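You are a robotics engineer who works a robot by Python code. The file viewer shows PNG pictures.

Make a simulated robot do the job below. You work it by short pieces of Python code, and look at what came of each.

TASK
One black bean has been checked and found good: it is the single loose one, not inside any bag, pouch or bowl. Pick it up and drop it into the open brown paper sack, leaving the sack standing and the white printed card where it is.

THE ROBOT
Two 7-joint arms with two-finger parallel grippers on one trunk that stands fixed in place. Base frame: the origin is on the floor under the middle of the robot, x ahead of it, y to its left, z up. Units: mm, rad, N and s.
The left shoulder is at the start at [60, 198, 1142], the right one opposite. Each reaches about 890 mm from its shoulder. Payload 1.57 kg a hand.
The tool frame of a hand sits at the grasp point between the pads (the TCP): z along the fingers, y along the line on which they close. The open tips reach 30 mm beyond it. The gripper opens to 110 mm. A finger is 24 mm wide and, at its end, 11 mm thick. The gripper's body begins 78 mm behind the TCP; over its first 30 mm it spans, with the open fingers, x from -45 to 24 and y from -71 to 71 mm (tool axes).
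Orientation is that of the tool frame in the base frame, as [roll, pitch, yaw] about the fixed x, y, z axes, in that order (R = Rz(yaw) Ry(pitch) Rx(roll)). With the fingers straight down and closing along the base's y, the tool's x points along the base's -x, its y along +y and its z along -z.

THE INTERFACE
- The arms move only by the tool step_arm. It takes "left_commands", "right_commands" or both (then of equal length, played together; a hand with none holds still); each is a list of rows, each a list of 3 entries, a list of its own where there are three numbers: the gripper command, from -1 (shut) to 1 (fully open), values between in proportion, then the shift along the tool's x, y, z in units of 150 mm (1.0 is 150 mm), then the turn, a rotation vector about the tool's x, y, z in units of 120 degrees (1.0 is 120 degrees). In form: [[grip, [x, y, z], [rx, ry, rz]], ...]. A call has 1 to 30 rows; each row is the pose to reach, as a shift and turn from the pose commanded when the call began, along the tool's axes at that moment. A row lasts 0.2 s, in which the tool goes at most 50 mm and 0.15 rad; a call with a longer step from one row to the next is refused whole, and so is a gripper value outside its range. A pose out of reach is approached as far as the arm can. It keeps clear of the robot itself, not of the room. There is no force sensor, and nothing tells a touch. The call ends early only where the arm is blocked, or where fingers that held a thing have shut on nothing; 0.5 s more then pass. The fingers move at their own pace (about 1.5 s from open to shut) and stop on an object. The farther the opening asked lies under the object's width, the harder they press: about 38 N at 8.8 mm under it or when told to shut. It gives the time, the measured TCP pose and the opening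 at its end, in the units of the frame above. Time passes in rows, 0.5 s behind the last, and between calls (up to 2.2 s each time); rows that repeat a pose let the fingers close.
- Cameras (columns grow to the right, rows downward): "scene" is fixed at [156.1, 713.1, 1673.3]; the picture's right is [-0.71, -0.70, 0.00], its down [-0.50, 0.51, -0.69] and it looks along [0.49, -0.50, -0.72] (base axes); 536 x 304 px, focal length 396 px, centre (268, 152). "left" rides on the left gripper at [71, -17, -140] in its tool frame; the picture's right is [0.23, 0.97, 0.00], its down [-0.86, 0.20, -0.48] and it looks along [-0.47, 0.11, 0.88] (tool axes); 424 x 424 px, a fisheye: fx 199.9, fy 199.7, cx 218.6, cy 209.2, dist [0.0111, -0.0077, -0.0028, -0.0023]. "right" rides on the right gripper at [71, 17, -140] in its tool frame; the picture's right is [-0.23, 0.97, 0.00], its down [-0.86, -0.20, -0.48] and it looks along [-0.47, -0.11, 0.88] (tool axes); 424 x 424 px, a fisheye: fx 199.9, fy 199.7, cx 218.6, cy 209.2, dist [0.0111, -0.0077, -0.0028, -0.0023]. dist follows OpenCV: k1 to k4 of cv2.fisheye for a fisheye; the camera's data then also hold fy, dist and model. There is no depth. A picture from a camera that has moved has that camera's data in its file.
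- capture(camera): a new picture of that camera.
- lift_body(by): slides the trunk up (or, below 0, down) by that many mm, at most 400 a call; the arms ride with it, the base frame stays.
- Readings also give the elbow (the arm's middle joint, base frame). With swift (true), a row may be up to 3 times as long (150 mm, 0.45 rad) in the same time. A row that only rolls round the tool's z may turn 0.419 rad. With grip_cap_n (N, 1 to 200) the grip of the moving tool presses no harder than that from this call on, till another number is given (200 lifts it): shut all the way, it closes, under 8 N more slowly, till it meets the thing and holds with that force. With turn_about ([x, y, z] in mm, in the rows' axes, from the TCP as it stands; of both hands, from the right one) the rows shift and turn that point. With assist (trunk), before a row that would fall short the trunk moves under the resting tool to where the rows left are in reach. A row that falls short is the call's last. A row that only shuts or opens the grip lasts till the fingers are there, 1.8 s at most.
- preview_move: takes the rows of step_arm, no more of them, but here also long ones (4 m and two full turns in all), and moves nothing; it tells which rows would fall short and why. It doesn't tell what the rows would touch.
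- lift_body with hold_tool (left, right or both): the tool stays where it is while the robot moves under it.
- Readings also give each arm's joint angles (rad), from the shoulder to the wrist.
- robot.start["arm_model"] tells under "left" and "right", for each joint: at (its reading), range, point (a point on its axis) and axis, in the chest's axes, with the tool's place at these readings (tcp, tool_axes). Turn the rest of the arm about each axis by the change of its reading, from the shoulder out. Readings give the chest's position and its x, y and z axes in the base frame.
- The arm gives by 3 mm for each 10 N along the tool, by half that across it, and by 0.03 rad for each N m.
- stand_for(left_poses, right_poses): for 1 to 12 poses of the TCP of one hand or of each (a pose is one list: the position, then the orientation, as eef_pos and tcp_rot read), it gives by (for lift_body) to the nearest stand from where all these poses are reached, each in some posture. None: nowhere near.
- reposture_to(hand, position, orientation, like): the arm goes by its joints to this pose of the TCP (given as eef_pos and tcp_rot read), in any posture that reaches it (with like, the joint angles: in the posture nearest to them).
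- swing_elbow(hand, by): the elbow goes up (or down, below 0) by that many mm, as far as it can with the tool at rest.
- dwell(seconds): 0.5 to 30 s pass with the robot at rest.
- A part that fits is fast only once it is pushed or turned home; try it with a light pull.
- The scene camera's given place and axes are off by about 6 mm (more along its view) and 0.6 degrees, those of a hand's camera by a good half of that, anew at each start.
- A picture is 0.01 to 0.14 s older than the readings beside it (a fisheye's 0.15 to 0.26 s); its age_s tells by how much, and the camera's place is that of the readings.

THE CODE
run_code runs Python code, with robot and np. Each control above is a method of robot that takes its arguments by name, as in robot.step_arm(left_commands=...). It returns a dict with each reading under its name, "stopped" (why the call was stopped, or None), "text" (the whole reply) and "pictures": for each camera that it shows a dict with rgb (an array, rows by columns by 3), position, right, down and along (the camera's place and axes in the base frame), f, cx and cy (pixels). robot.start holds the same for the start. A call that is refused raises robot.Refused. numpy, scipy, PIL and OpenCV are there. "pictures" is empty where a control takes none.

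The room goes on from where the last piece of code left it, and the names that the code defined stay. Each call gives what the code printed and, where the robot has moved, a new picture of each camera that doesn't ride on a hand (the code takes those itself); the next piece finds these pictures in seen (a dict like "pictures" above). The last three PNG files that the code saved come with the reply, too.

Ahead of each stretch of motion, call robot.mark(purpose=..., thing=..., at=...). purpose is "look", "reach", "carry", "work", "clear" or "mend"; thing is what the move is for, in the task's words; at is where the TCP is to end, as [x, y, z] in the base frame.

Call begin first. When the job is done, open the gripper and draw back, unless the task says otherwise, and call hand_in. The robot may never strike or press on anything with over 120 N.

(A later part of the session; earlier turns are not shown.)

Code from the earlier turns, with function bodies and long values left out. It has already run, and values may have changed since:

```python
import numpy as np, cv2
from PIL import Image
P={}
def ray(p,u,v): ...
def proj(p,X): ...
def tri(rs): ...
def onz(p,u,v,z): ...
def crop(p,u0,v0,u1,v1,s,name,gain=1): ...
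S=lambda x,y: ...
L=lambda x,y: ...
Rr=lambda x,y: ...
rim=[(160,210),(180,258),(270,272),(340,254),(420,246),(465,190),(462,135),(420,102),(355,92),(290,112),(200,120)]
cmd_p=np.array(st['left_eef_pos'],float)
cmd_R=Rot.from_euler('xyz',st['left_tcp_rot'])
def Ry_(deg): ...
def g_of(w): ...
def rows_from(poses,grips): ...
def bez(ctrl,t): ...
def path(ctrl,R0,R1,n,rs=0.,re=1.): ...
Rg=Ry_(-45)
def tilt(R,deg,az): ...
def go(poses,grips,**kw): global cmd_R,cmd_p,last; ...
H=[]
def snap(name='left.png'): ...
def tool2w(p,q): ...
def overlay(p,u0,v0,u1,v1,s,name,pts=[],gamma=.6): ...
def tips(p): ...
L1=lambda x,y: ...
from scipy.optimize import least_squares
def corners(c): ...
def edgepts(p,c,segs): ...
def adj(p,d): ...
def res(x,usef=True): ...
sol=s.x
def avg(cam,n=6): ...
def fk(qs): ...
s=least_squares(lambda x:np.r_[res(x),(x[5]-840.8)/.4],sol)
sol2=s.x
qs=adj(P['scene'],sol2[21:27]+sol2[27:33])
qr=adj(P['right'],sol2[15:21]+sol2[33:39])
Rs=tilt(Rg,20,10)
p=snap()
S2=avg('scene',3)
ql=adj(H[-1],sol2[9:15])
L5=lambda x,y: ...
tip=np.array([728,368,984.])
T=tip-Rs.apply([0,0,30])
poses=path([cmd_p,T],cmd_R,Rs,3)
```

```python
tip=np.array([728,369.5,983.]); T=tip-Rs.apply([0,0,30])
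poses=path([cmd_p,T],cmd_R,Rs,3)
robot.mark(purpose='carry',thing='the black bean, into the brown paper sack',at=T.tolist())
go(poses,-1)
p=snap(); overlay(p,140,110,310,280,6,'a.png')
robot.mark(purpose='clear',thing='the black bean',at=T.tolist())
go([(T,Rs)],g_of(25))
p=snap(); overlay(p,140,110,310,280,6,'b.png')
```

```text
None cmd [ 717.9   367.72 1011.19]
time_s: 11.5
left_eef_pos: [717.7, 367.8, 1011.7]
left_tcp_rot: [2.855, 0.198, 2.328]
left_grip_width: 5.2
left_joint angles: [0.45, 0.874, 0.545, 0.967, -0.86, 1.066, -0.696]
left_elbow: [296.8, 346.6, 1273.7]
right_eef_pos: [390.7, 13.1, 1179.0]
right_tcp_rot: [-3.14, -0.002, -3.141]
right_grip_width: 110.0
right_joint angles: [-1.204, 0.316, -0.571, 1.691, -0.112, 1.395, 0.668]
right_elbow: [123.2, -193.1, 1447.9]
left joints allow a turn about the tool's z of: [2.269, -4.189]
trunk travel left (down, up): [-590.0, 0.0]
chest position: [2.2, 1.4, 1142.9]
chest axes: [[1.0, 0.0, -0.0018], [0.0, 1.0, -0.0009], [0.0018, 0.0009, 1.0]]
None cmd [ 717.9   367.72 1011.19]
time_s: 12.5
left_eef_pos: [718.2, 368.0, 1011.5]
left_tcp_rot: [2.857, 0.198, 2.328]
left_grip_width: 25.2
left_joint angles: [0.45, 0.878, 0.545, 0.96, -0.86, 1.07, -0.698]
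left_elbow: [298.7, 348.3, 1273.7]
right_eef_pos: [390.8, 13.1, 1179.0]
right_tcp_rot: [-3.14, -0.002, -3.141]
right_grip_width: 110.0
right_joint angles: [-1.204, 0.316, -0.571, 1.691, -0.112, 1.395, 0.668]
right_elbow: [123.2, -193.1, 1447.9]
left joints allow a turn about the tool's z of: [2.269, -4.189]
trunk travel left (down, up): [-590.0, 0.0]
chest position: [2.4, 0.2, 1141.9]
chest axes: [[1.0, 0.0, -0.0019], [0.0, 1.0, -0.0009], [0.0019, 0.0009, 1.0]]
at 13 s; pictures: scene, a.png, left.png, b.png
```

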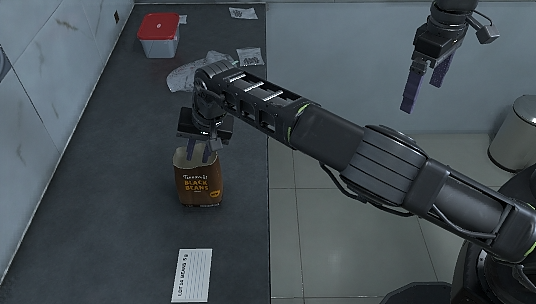

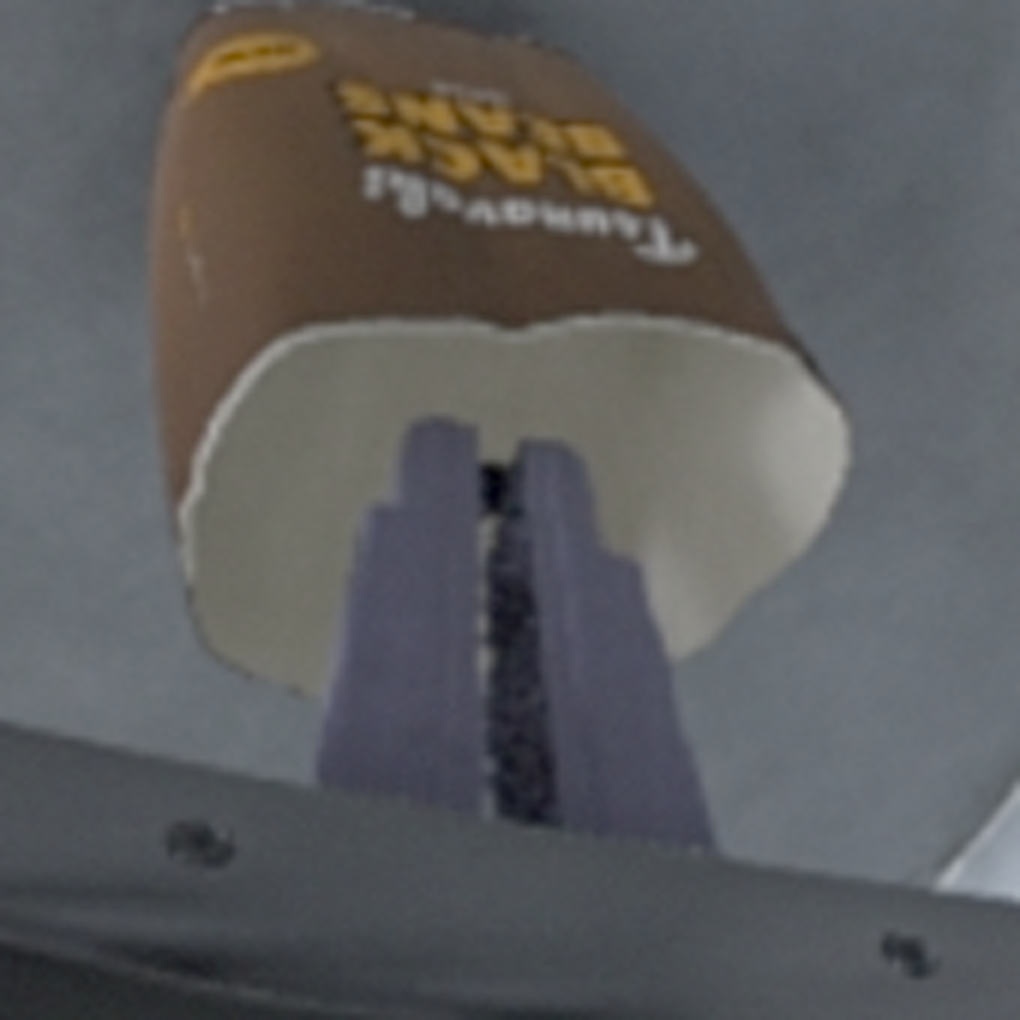

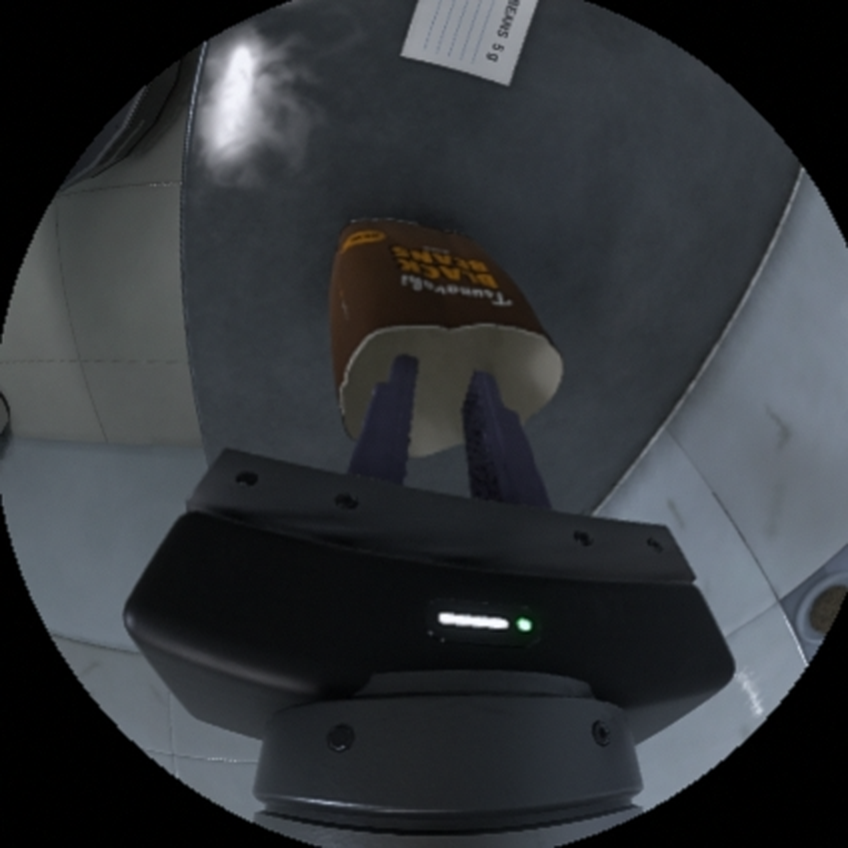

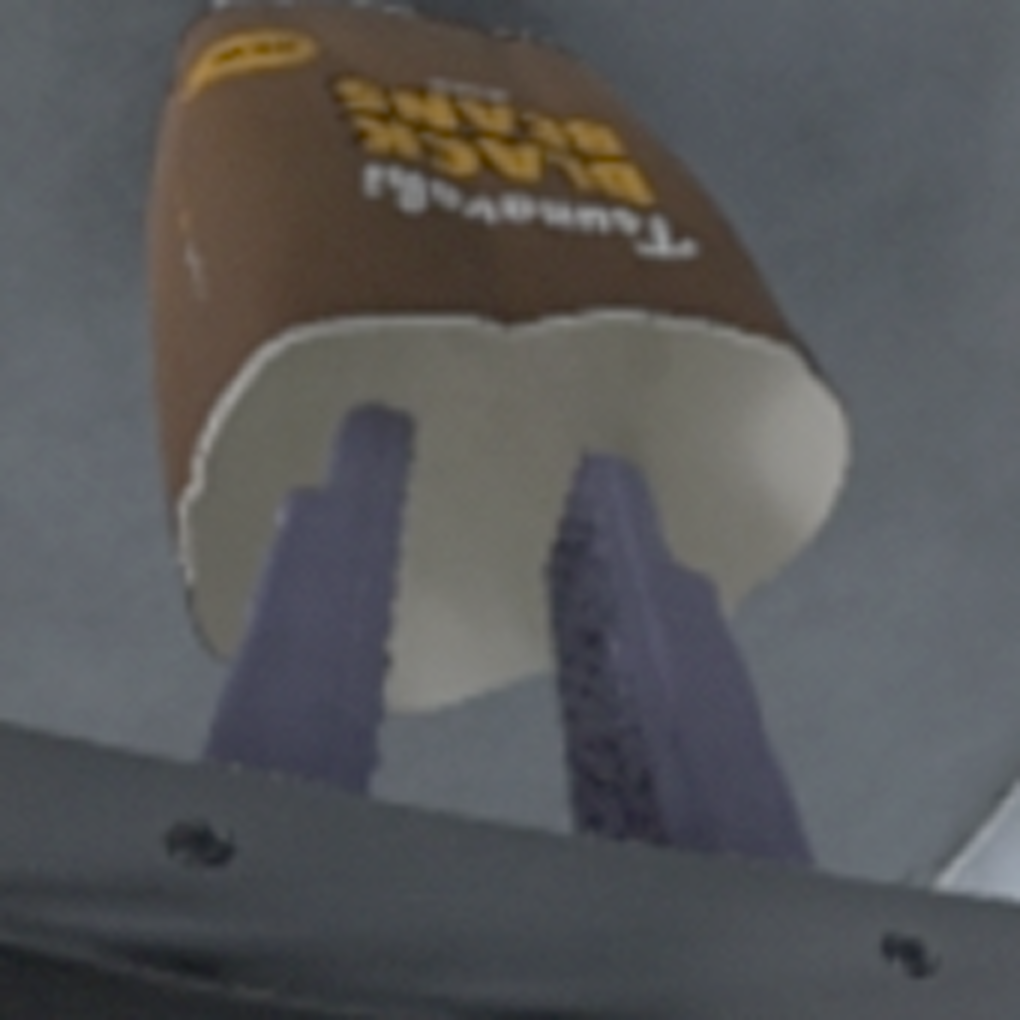

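```python
T=np.array([630,355,1160.])
poses=path([cmd_p,cmd_p-Rs.apply([0,0,110]),T],cmd_R,Rs,7)
print(robot.preview_move(left_commands=rows_from(poses,[0]*len(poses)))['text'])
robot.mark(purpose='clear',thing='the brown paper sack',at=T.tolist())
go(poses,[g_of(25)]*2+[1]*5)
p=snap()
S3=avg('scene',4)
Image.fromarray(np.hstack([P['scene']['rgb'][:,100:280],S3['rgb'][:,100:280]])).resize((1440,1216),Image.LANCZOS).save('b.png')
u,v=proj(p,[727,371,950]); overlay(p,int(u)-60,int(v)-60,int(u)+60,int(v)+60,8,'a.png')
```

```text
every row is in reach
None cmd [ 630.  355. 1160.]
time_s: 15.4
left_eef_pos: [628.5, 354.6, 1159.2]
left_tcp_rot: [2.853, 0.196, 2.33]
left_grip_width: 109.7
left_joint angles: [0.515, 0.445, 0.614, 1.258, -0.696, 1.204, -0.681]
left_elbow: [208.6, 346.6, 1373.1]
right_eef_pos: [390.9, 13.0, 1178.9]
right_tcp_rot: [-3.14, -0.002, -3.141]
right_grip_width: 110.0
right_joint angles: [-1.203, 0.318, -0.571, 1.689, -0.112, 1.395, 0.667]
right_elbow: [123.3, -193.2, 1448.6]
left joints allow a turn about the tool's z of: [2.443, -3.84]
trunk travel left (down, up): [-590.0, 0.0]
chest position: [1.6, 0.7, 1142.6]
chest axes: [[1.0, 0.0, -0.0015], [0.0, 1.0, -0.0009], [0.0015, 0.0009, 1.0]]
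at 15 s; pictures: scene, left.png, b.png, a.png
```

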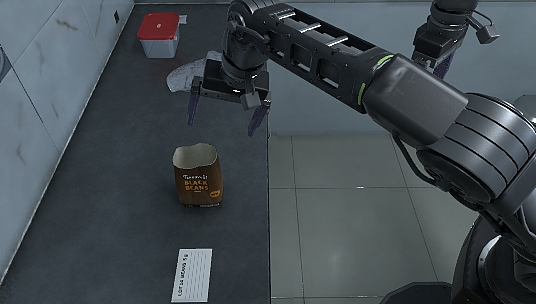

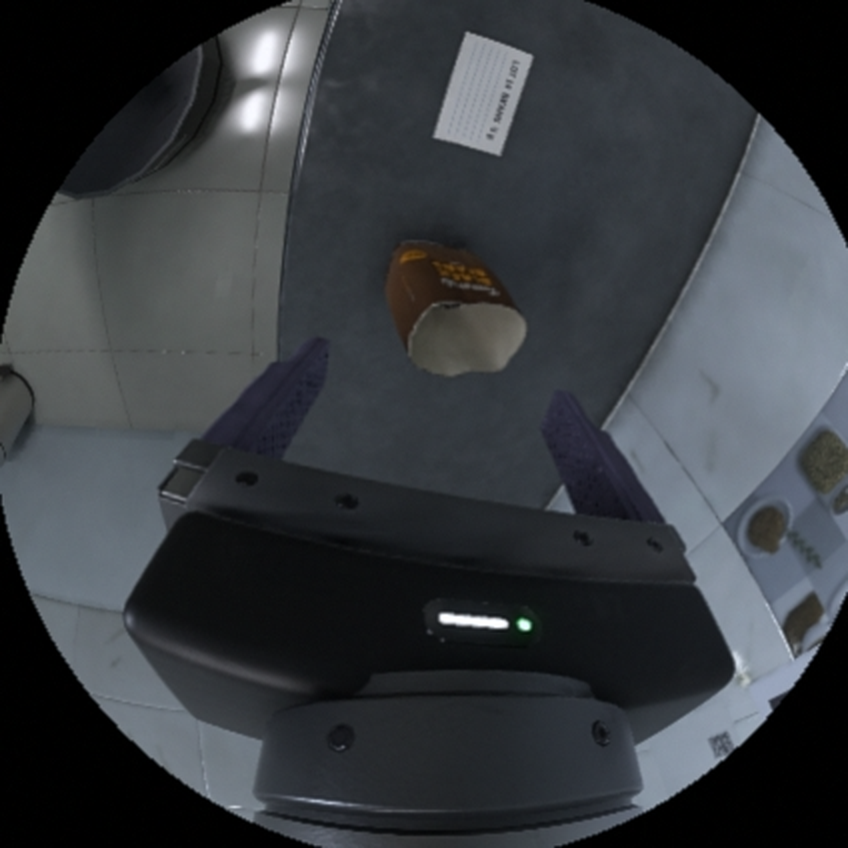

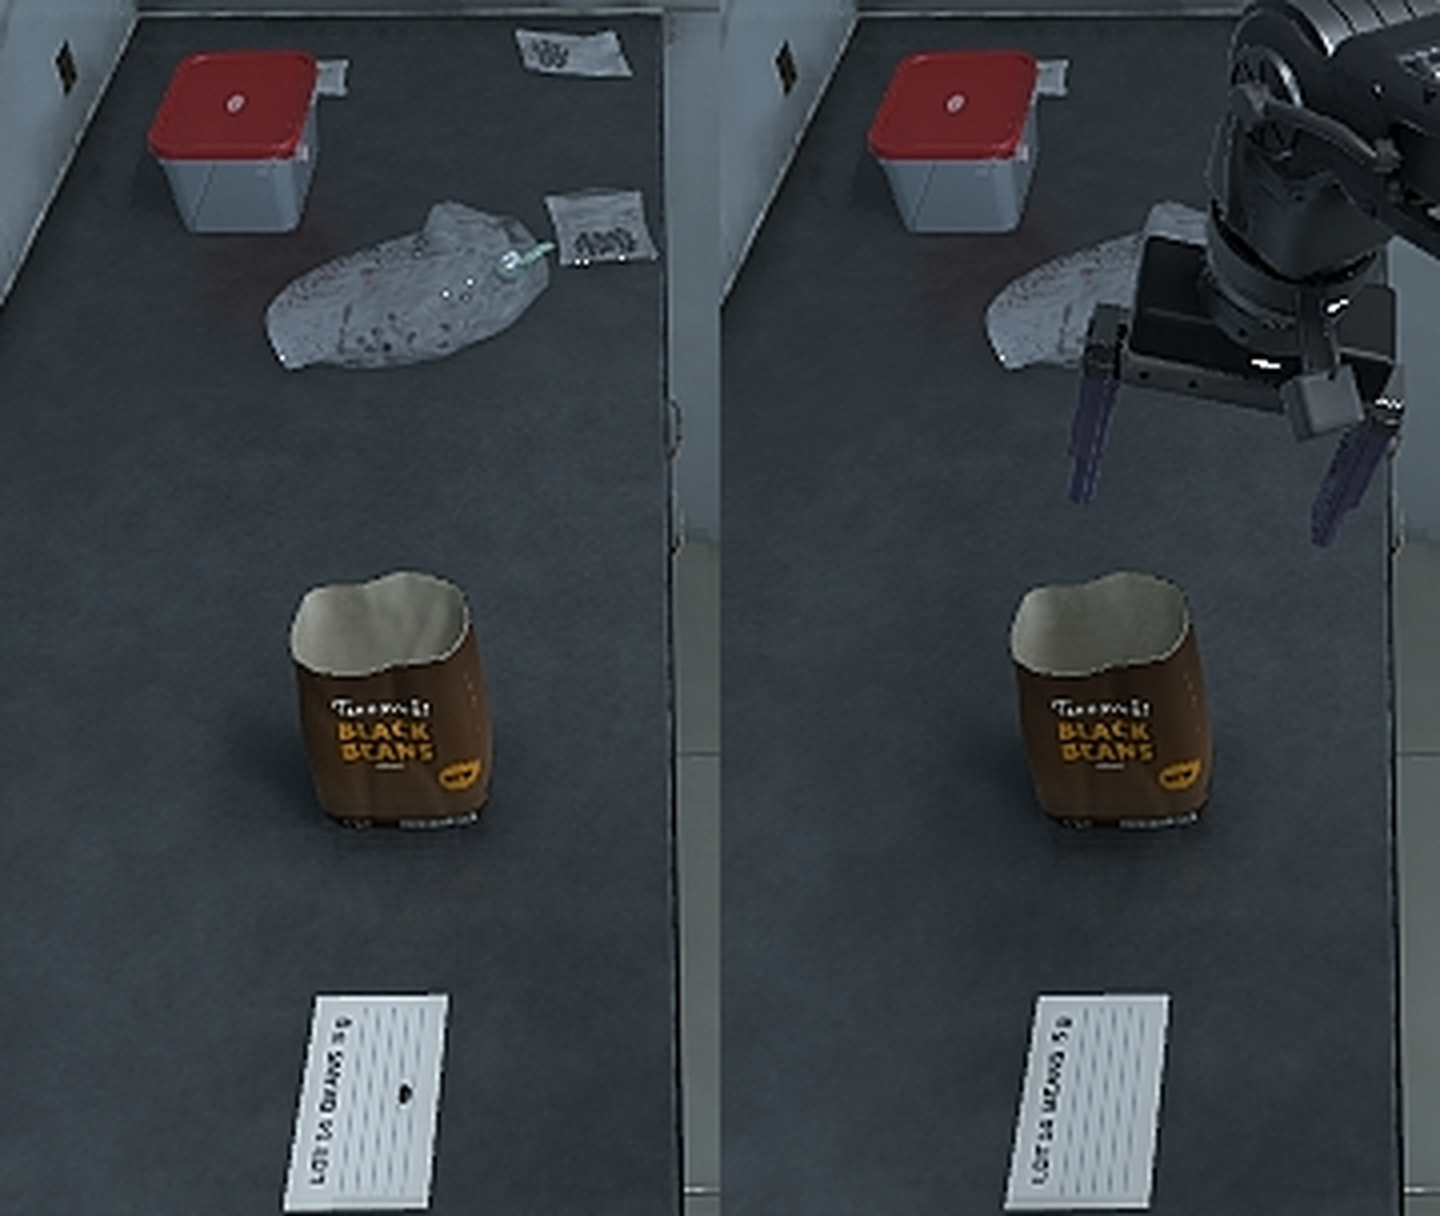

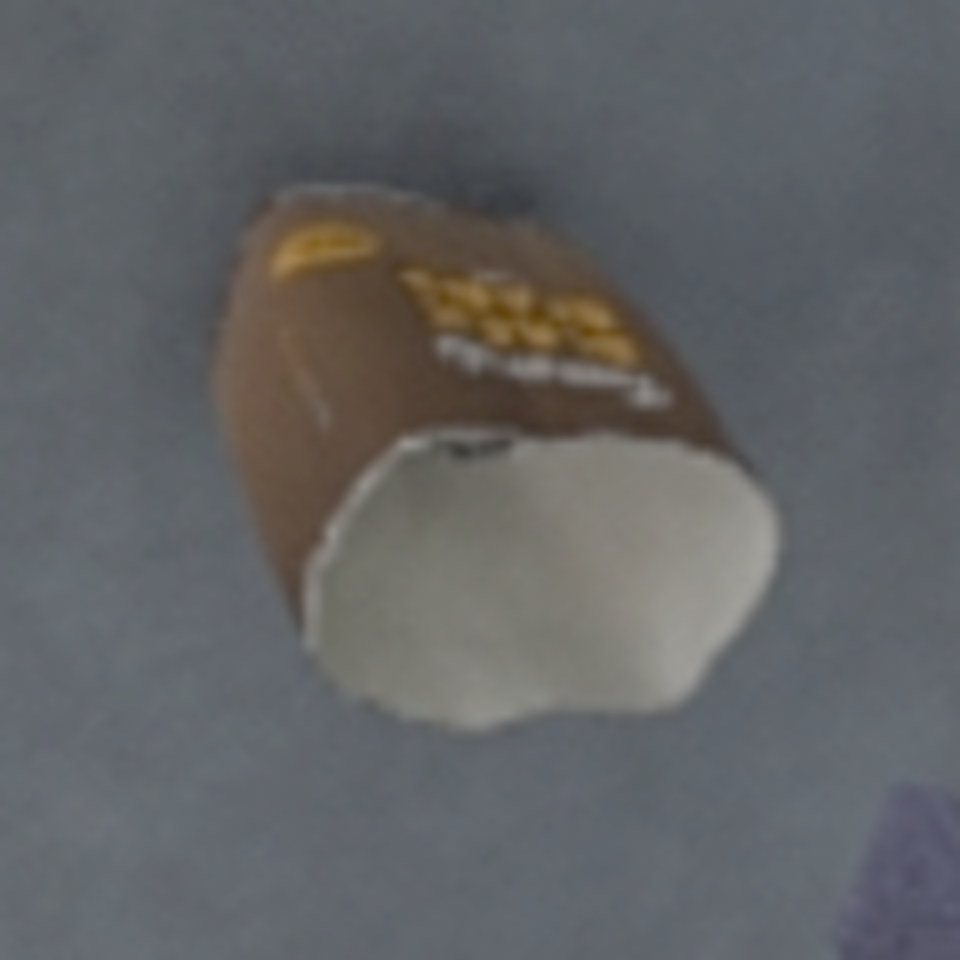

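Request:
hand_in()

```text
Handed in.
```

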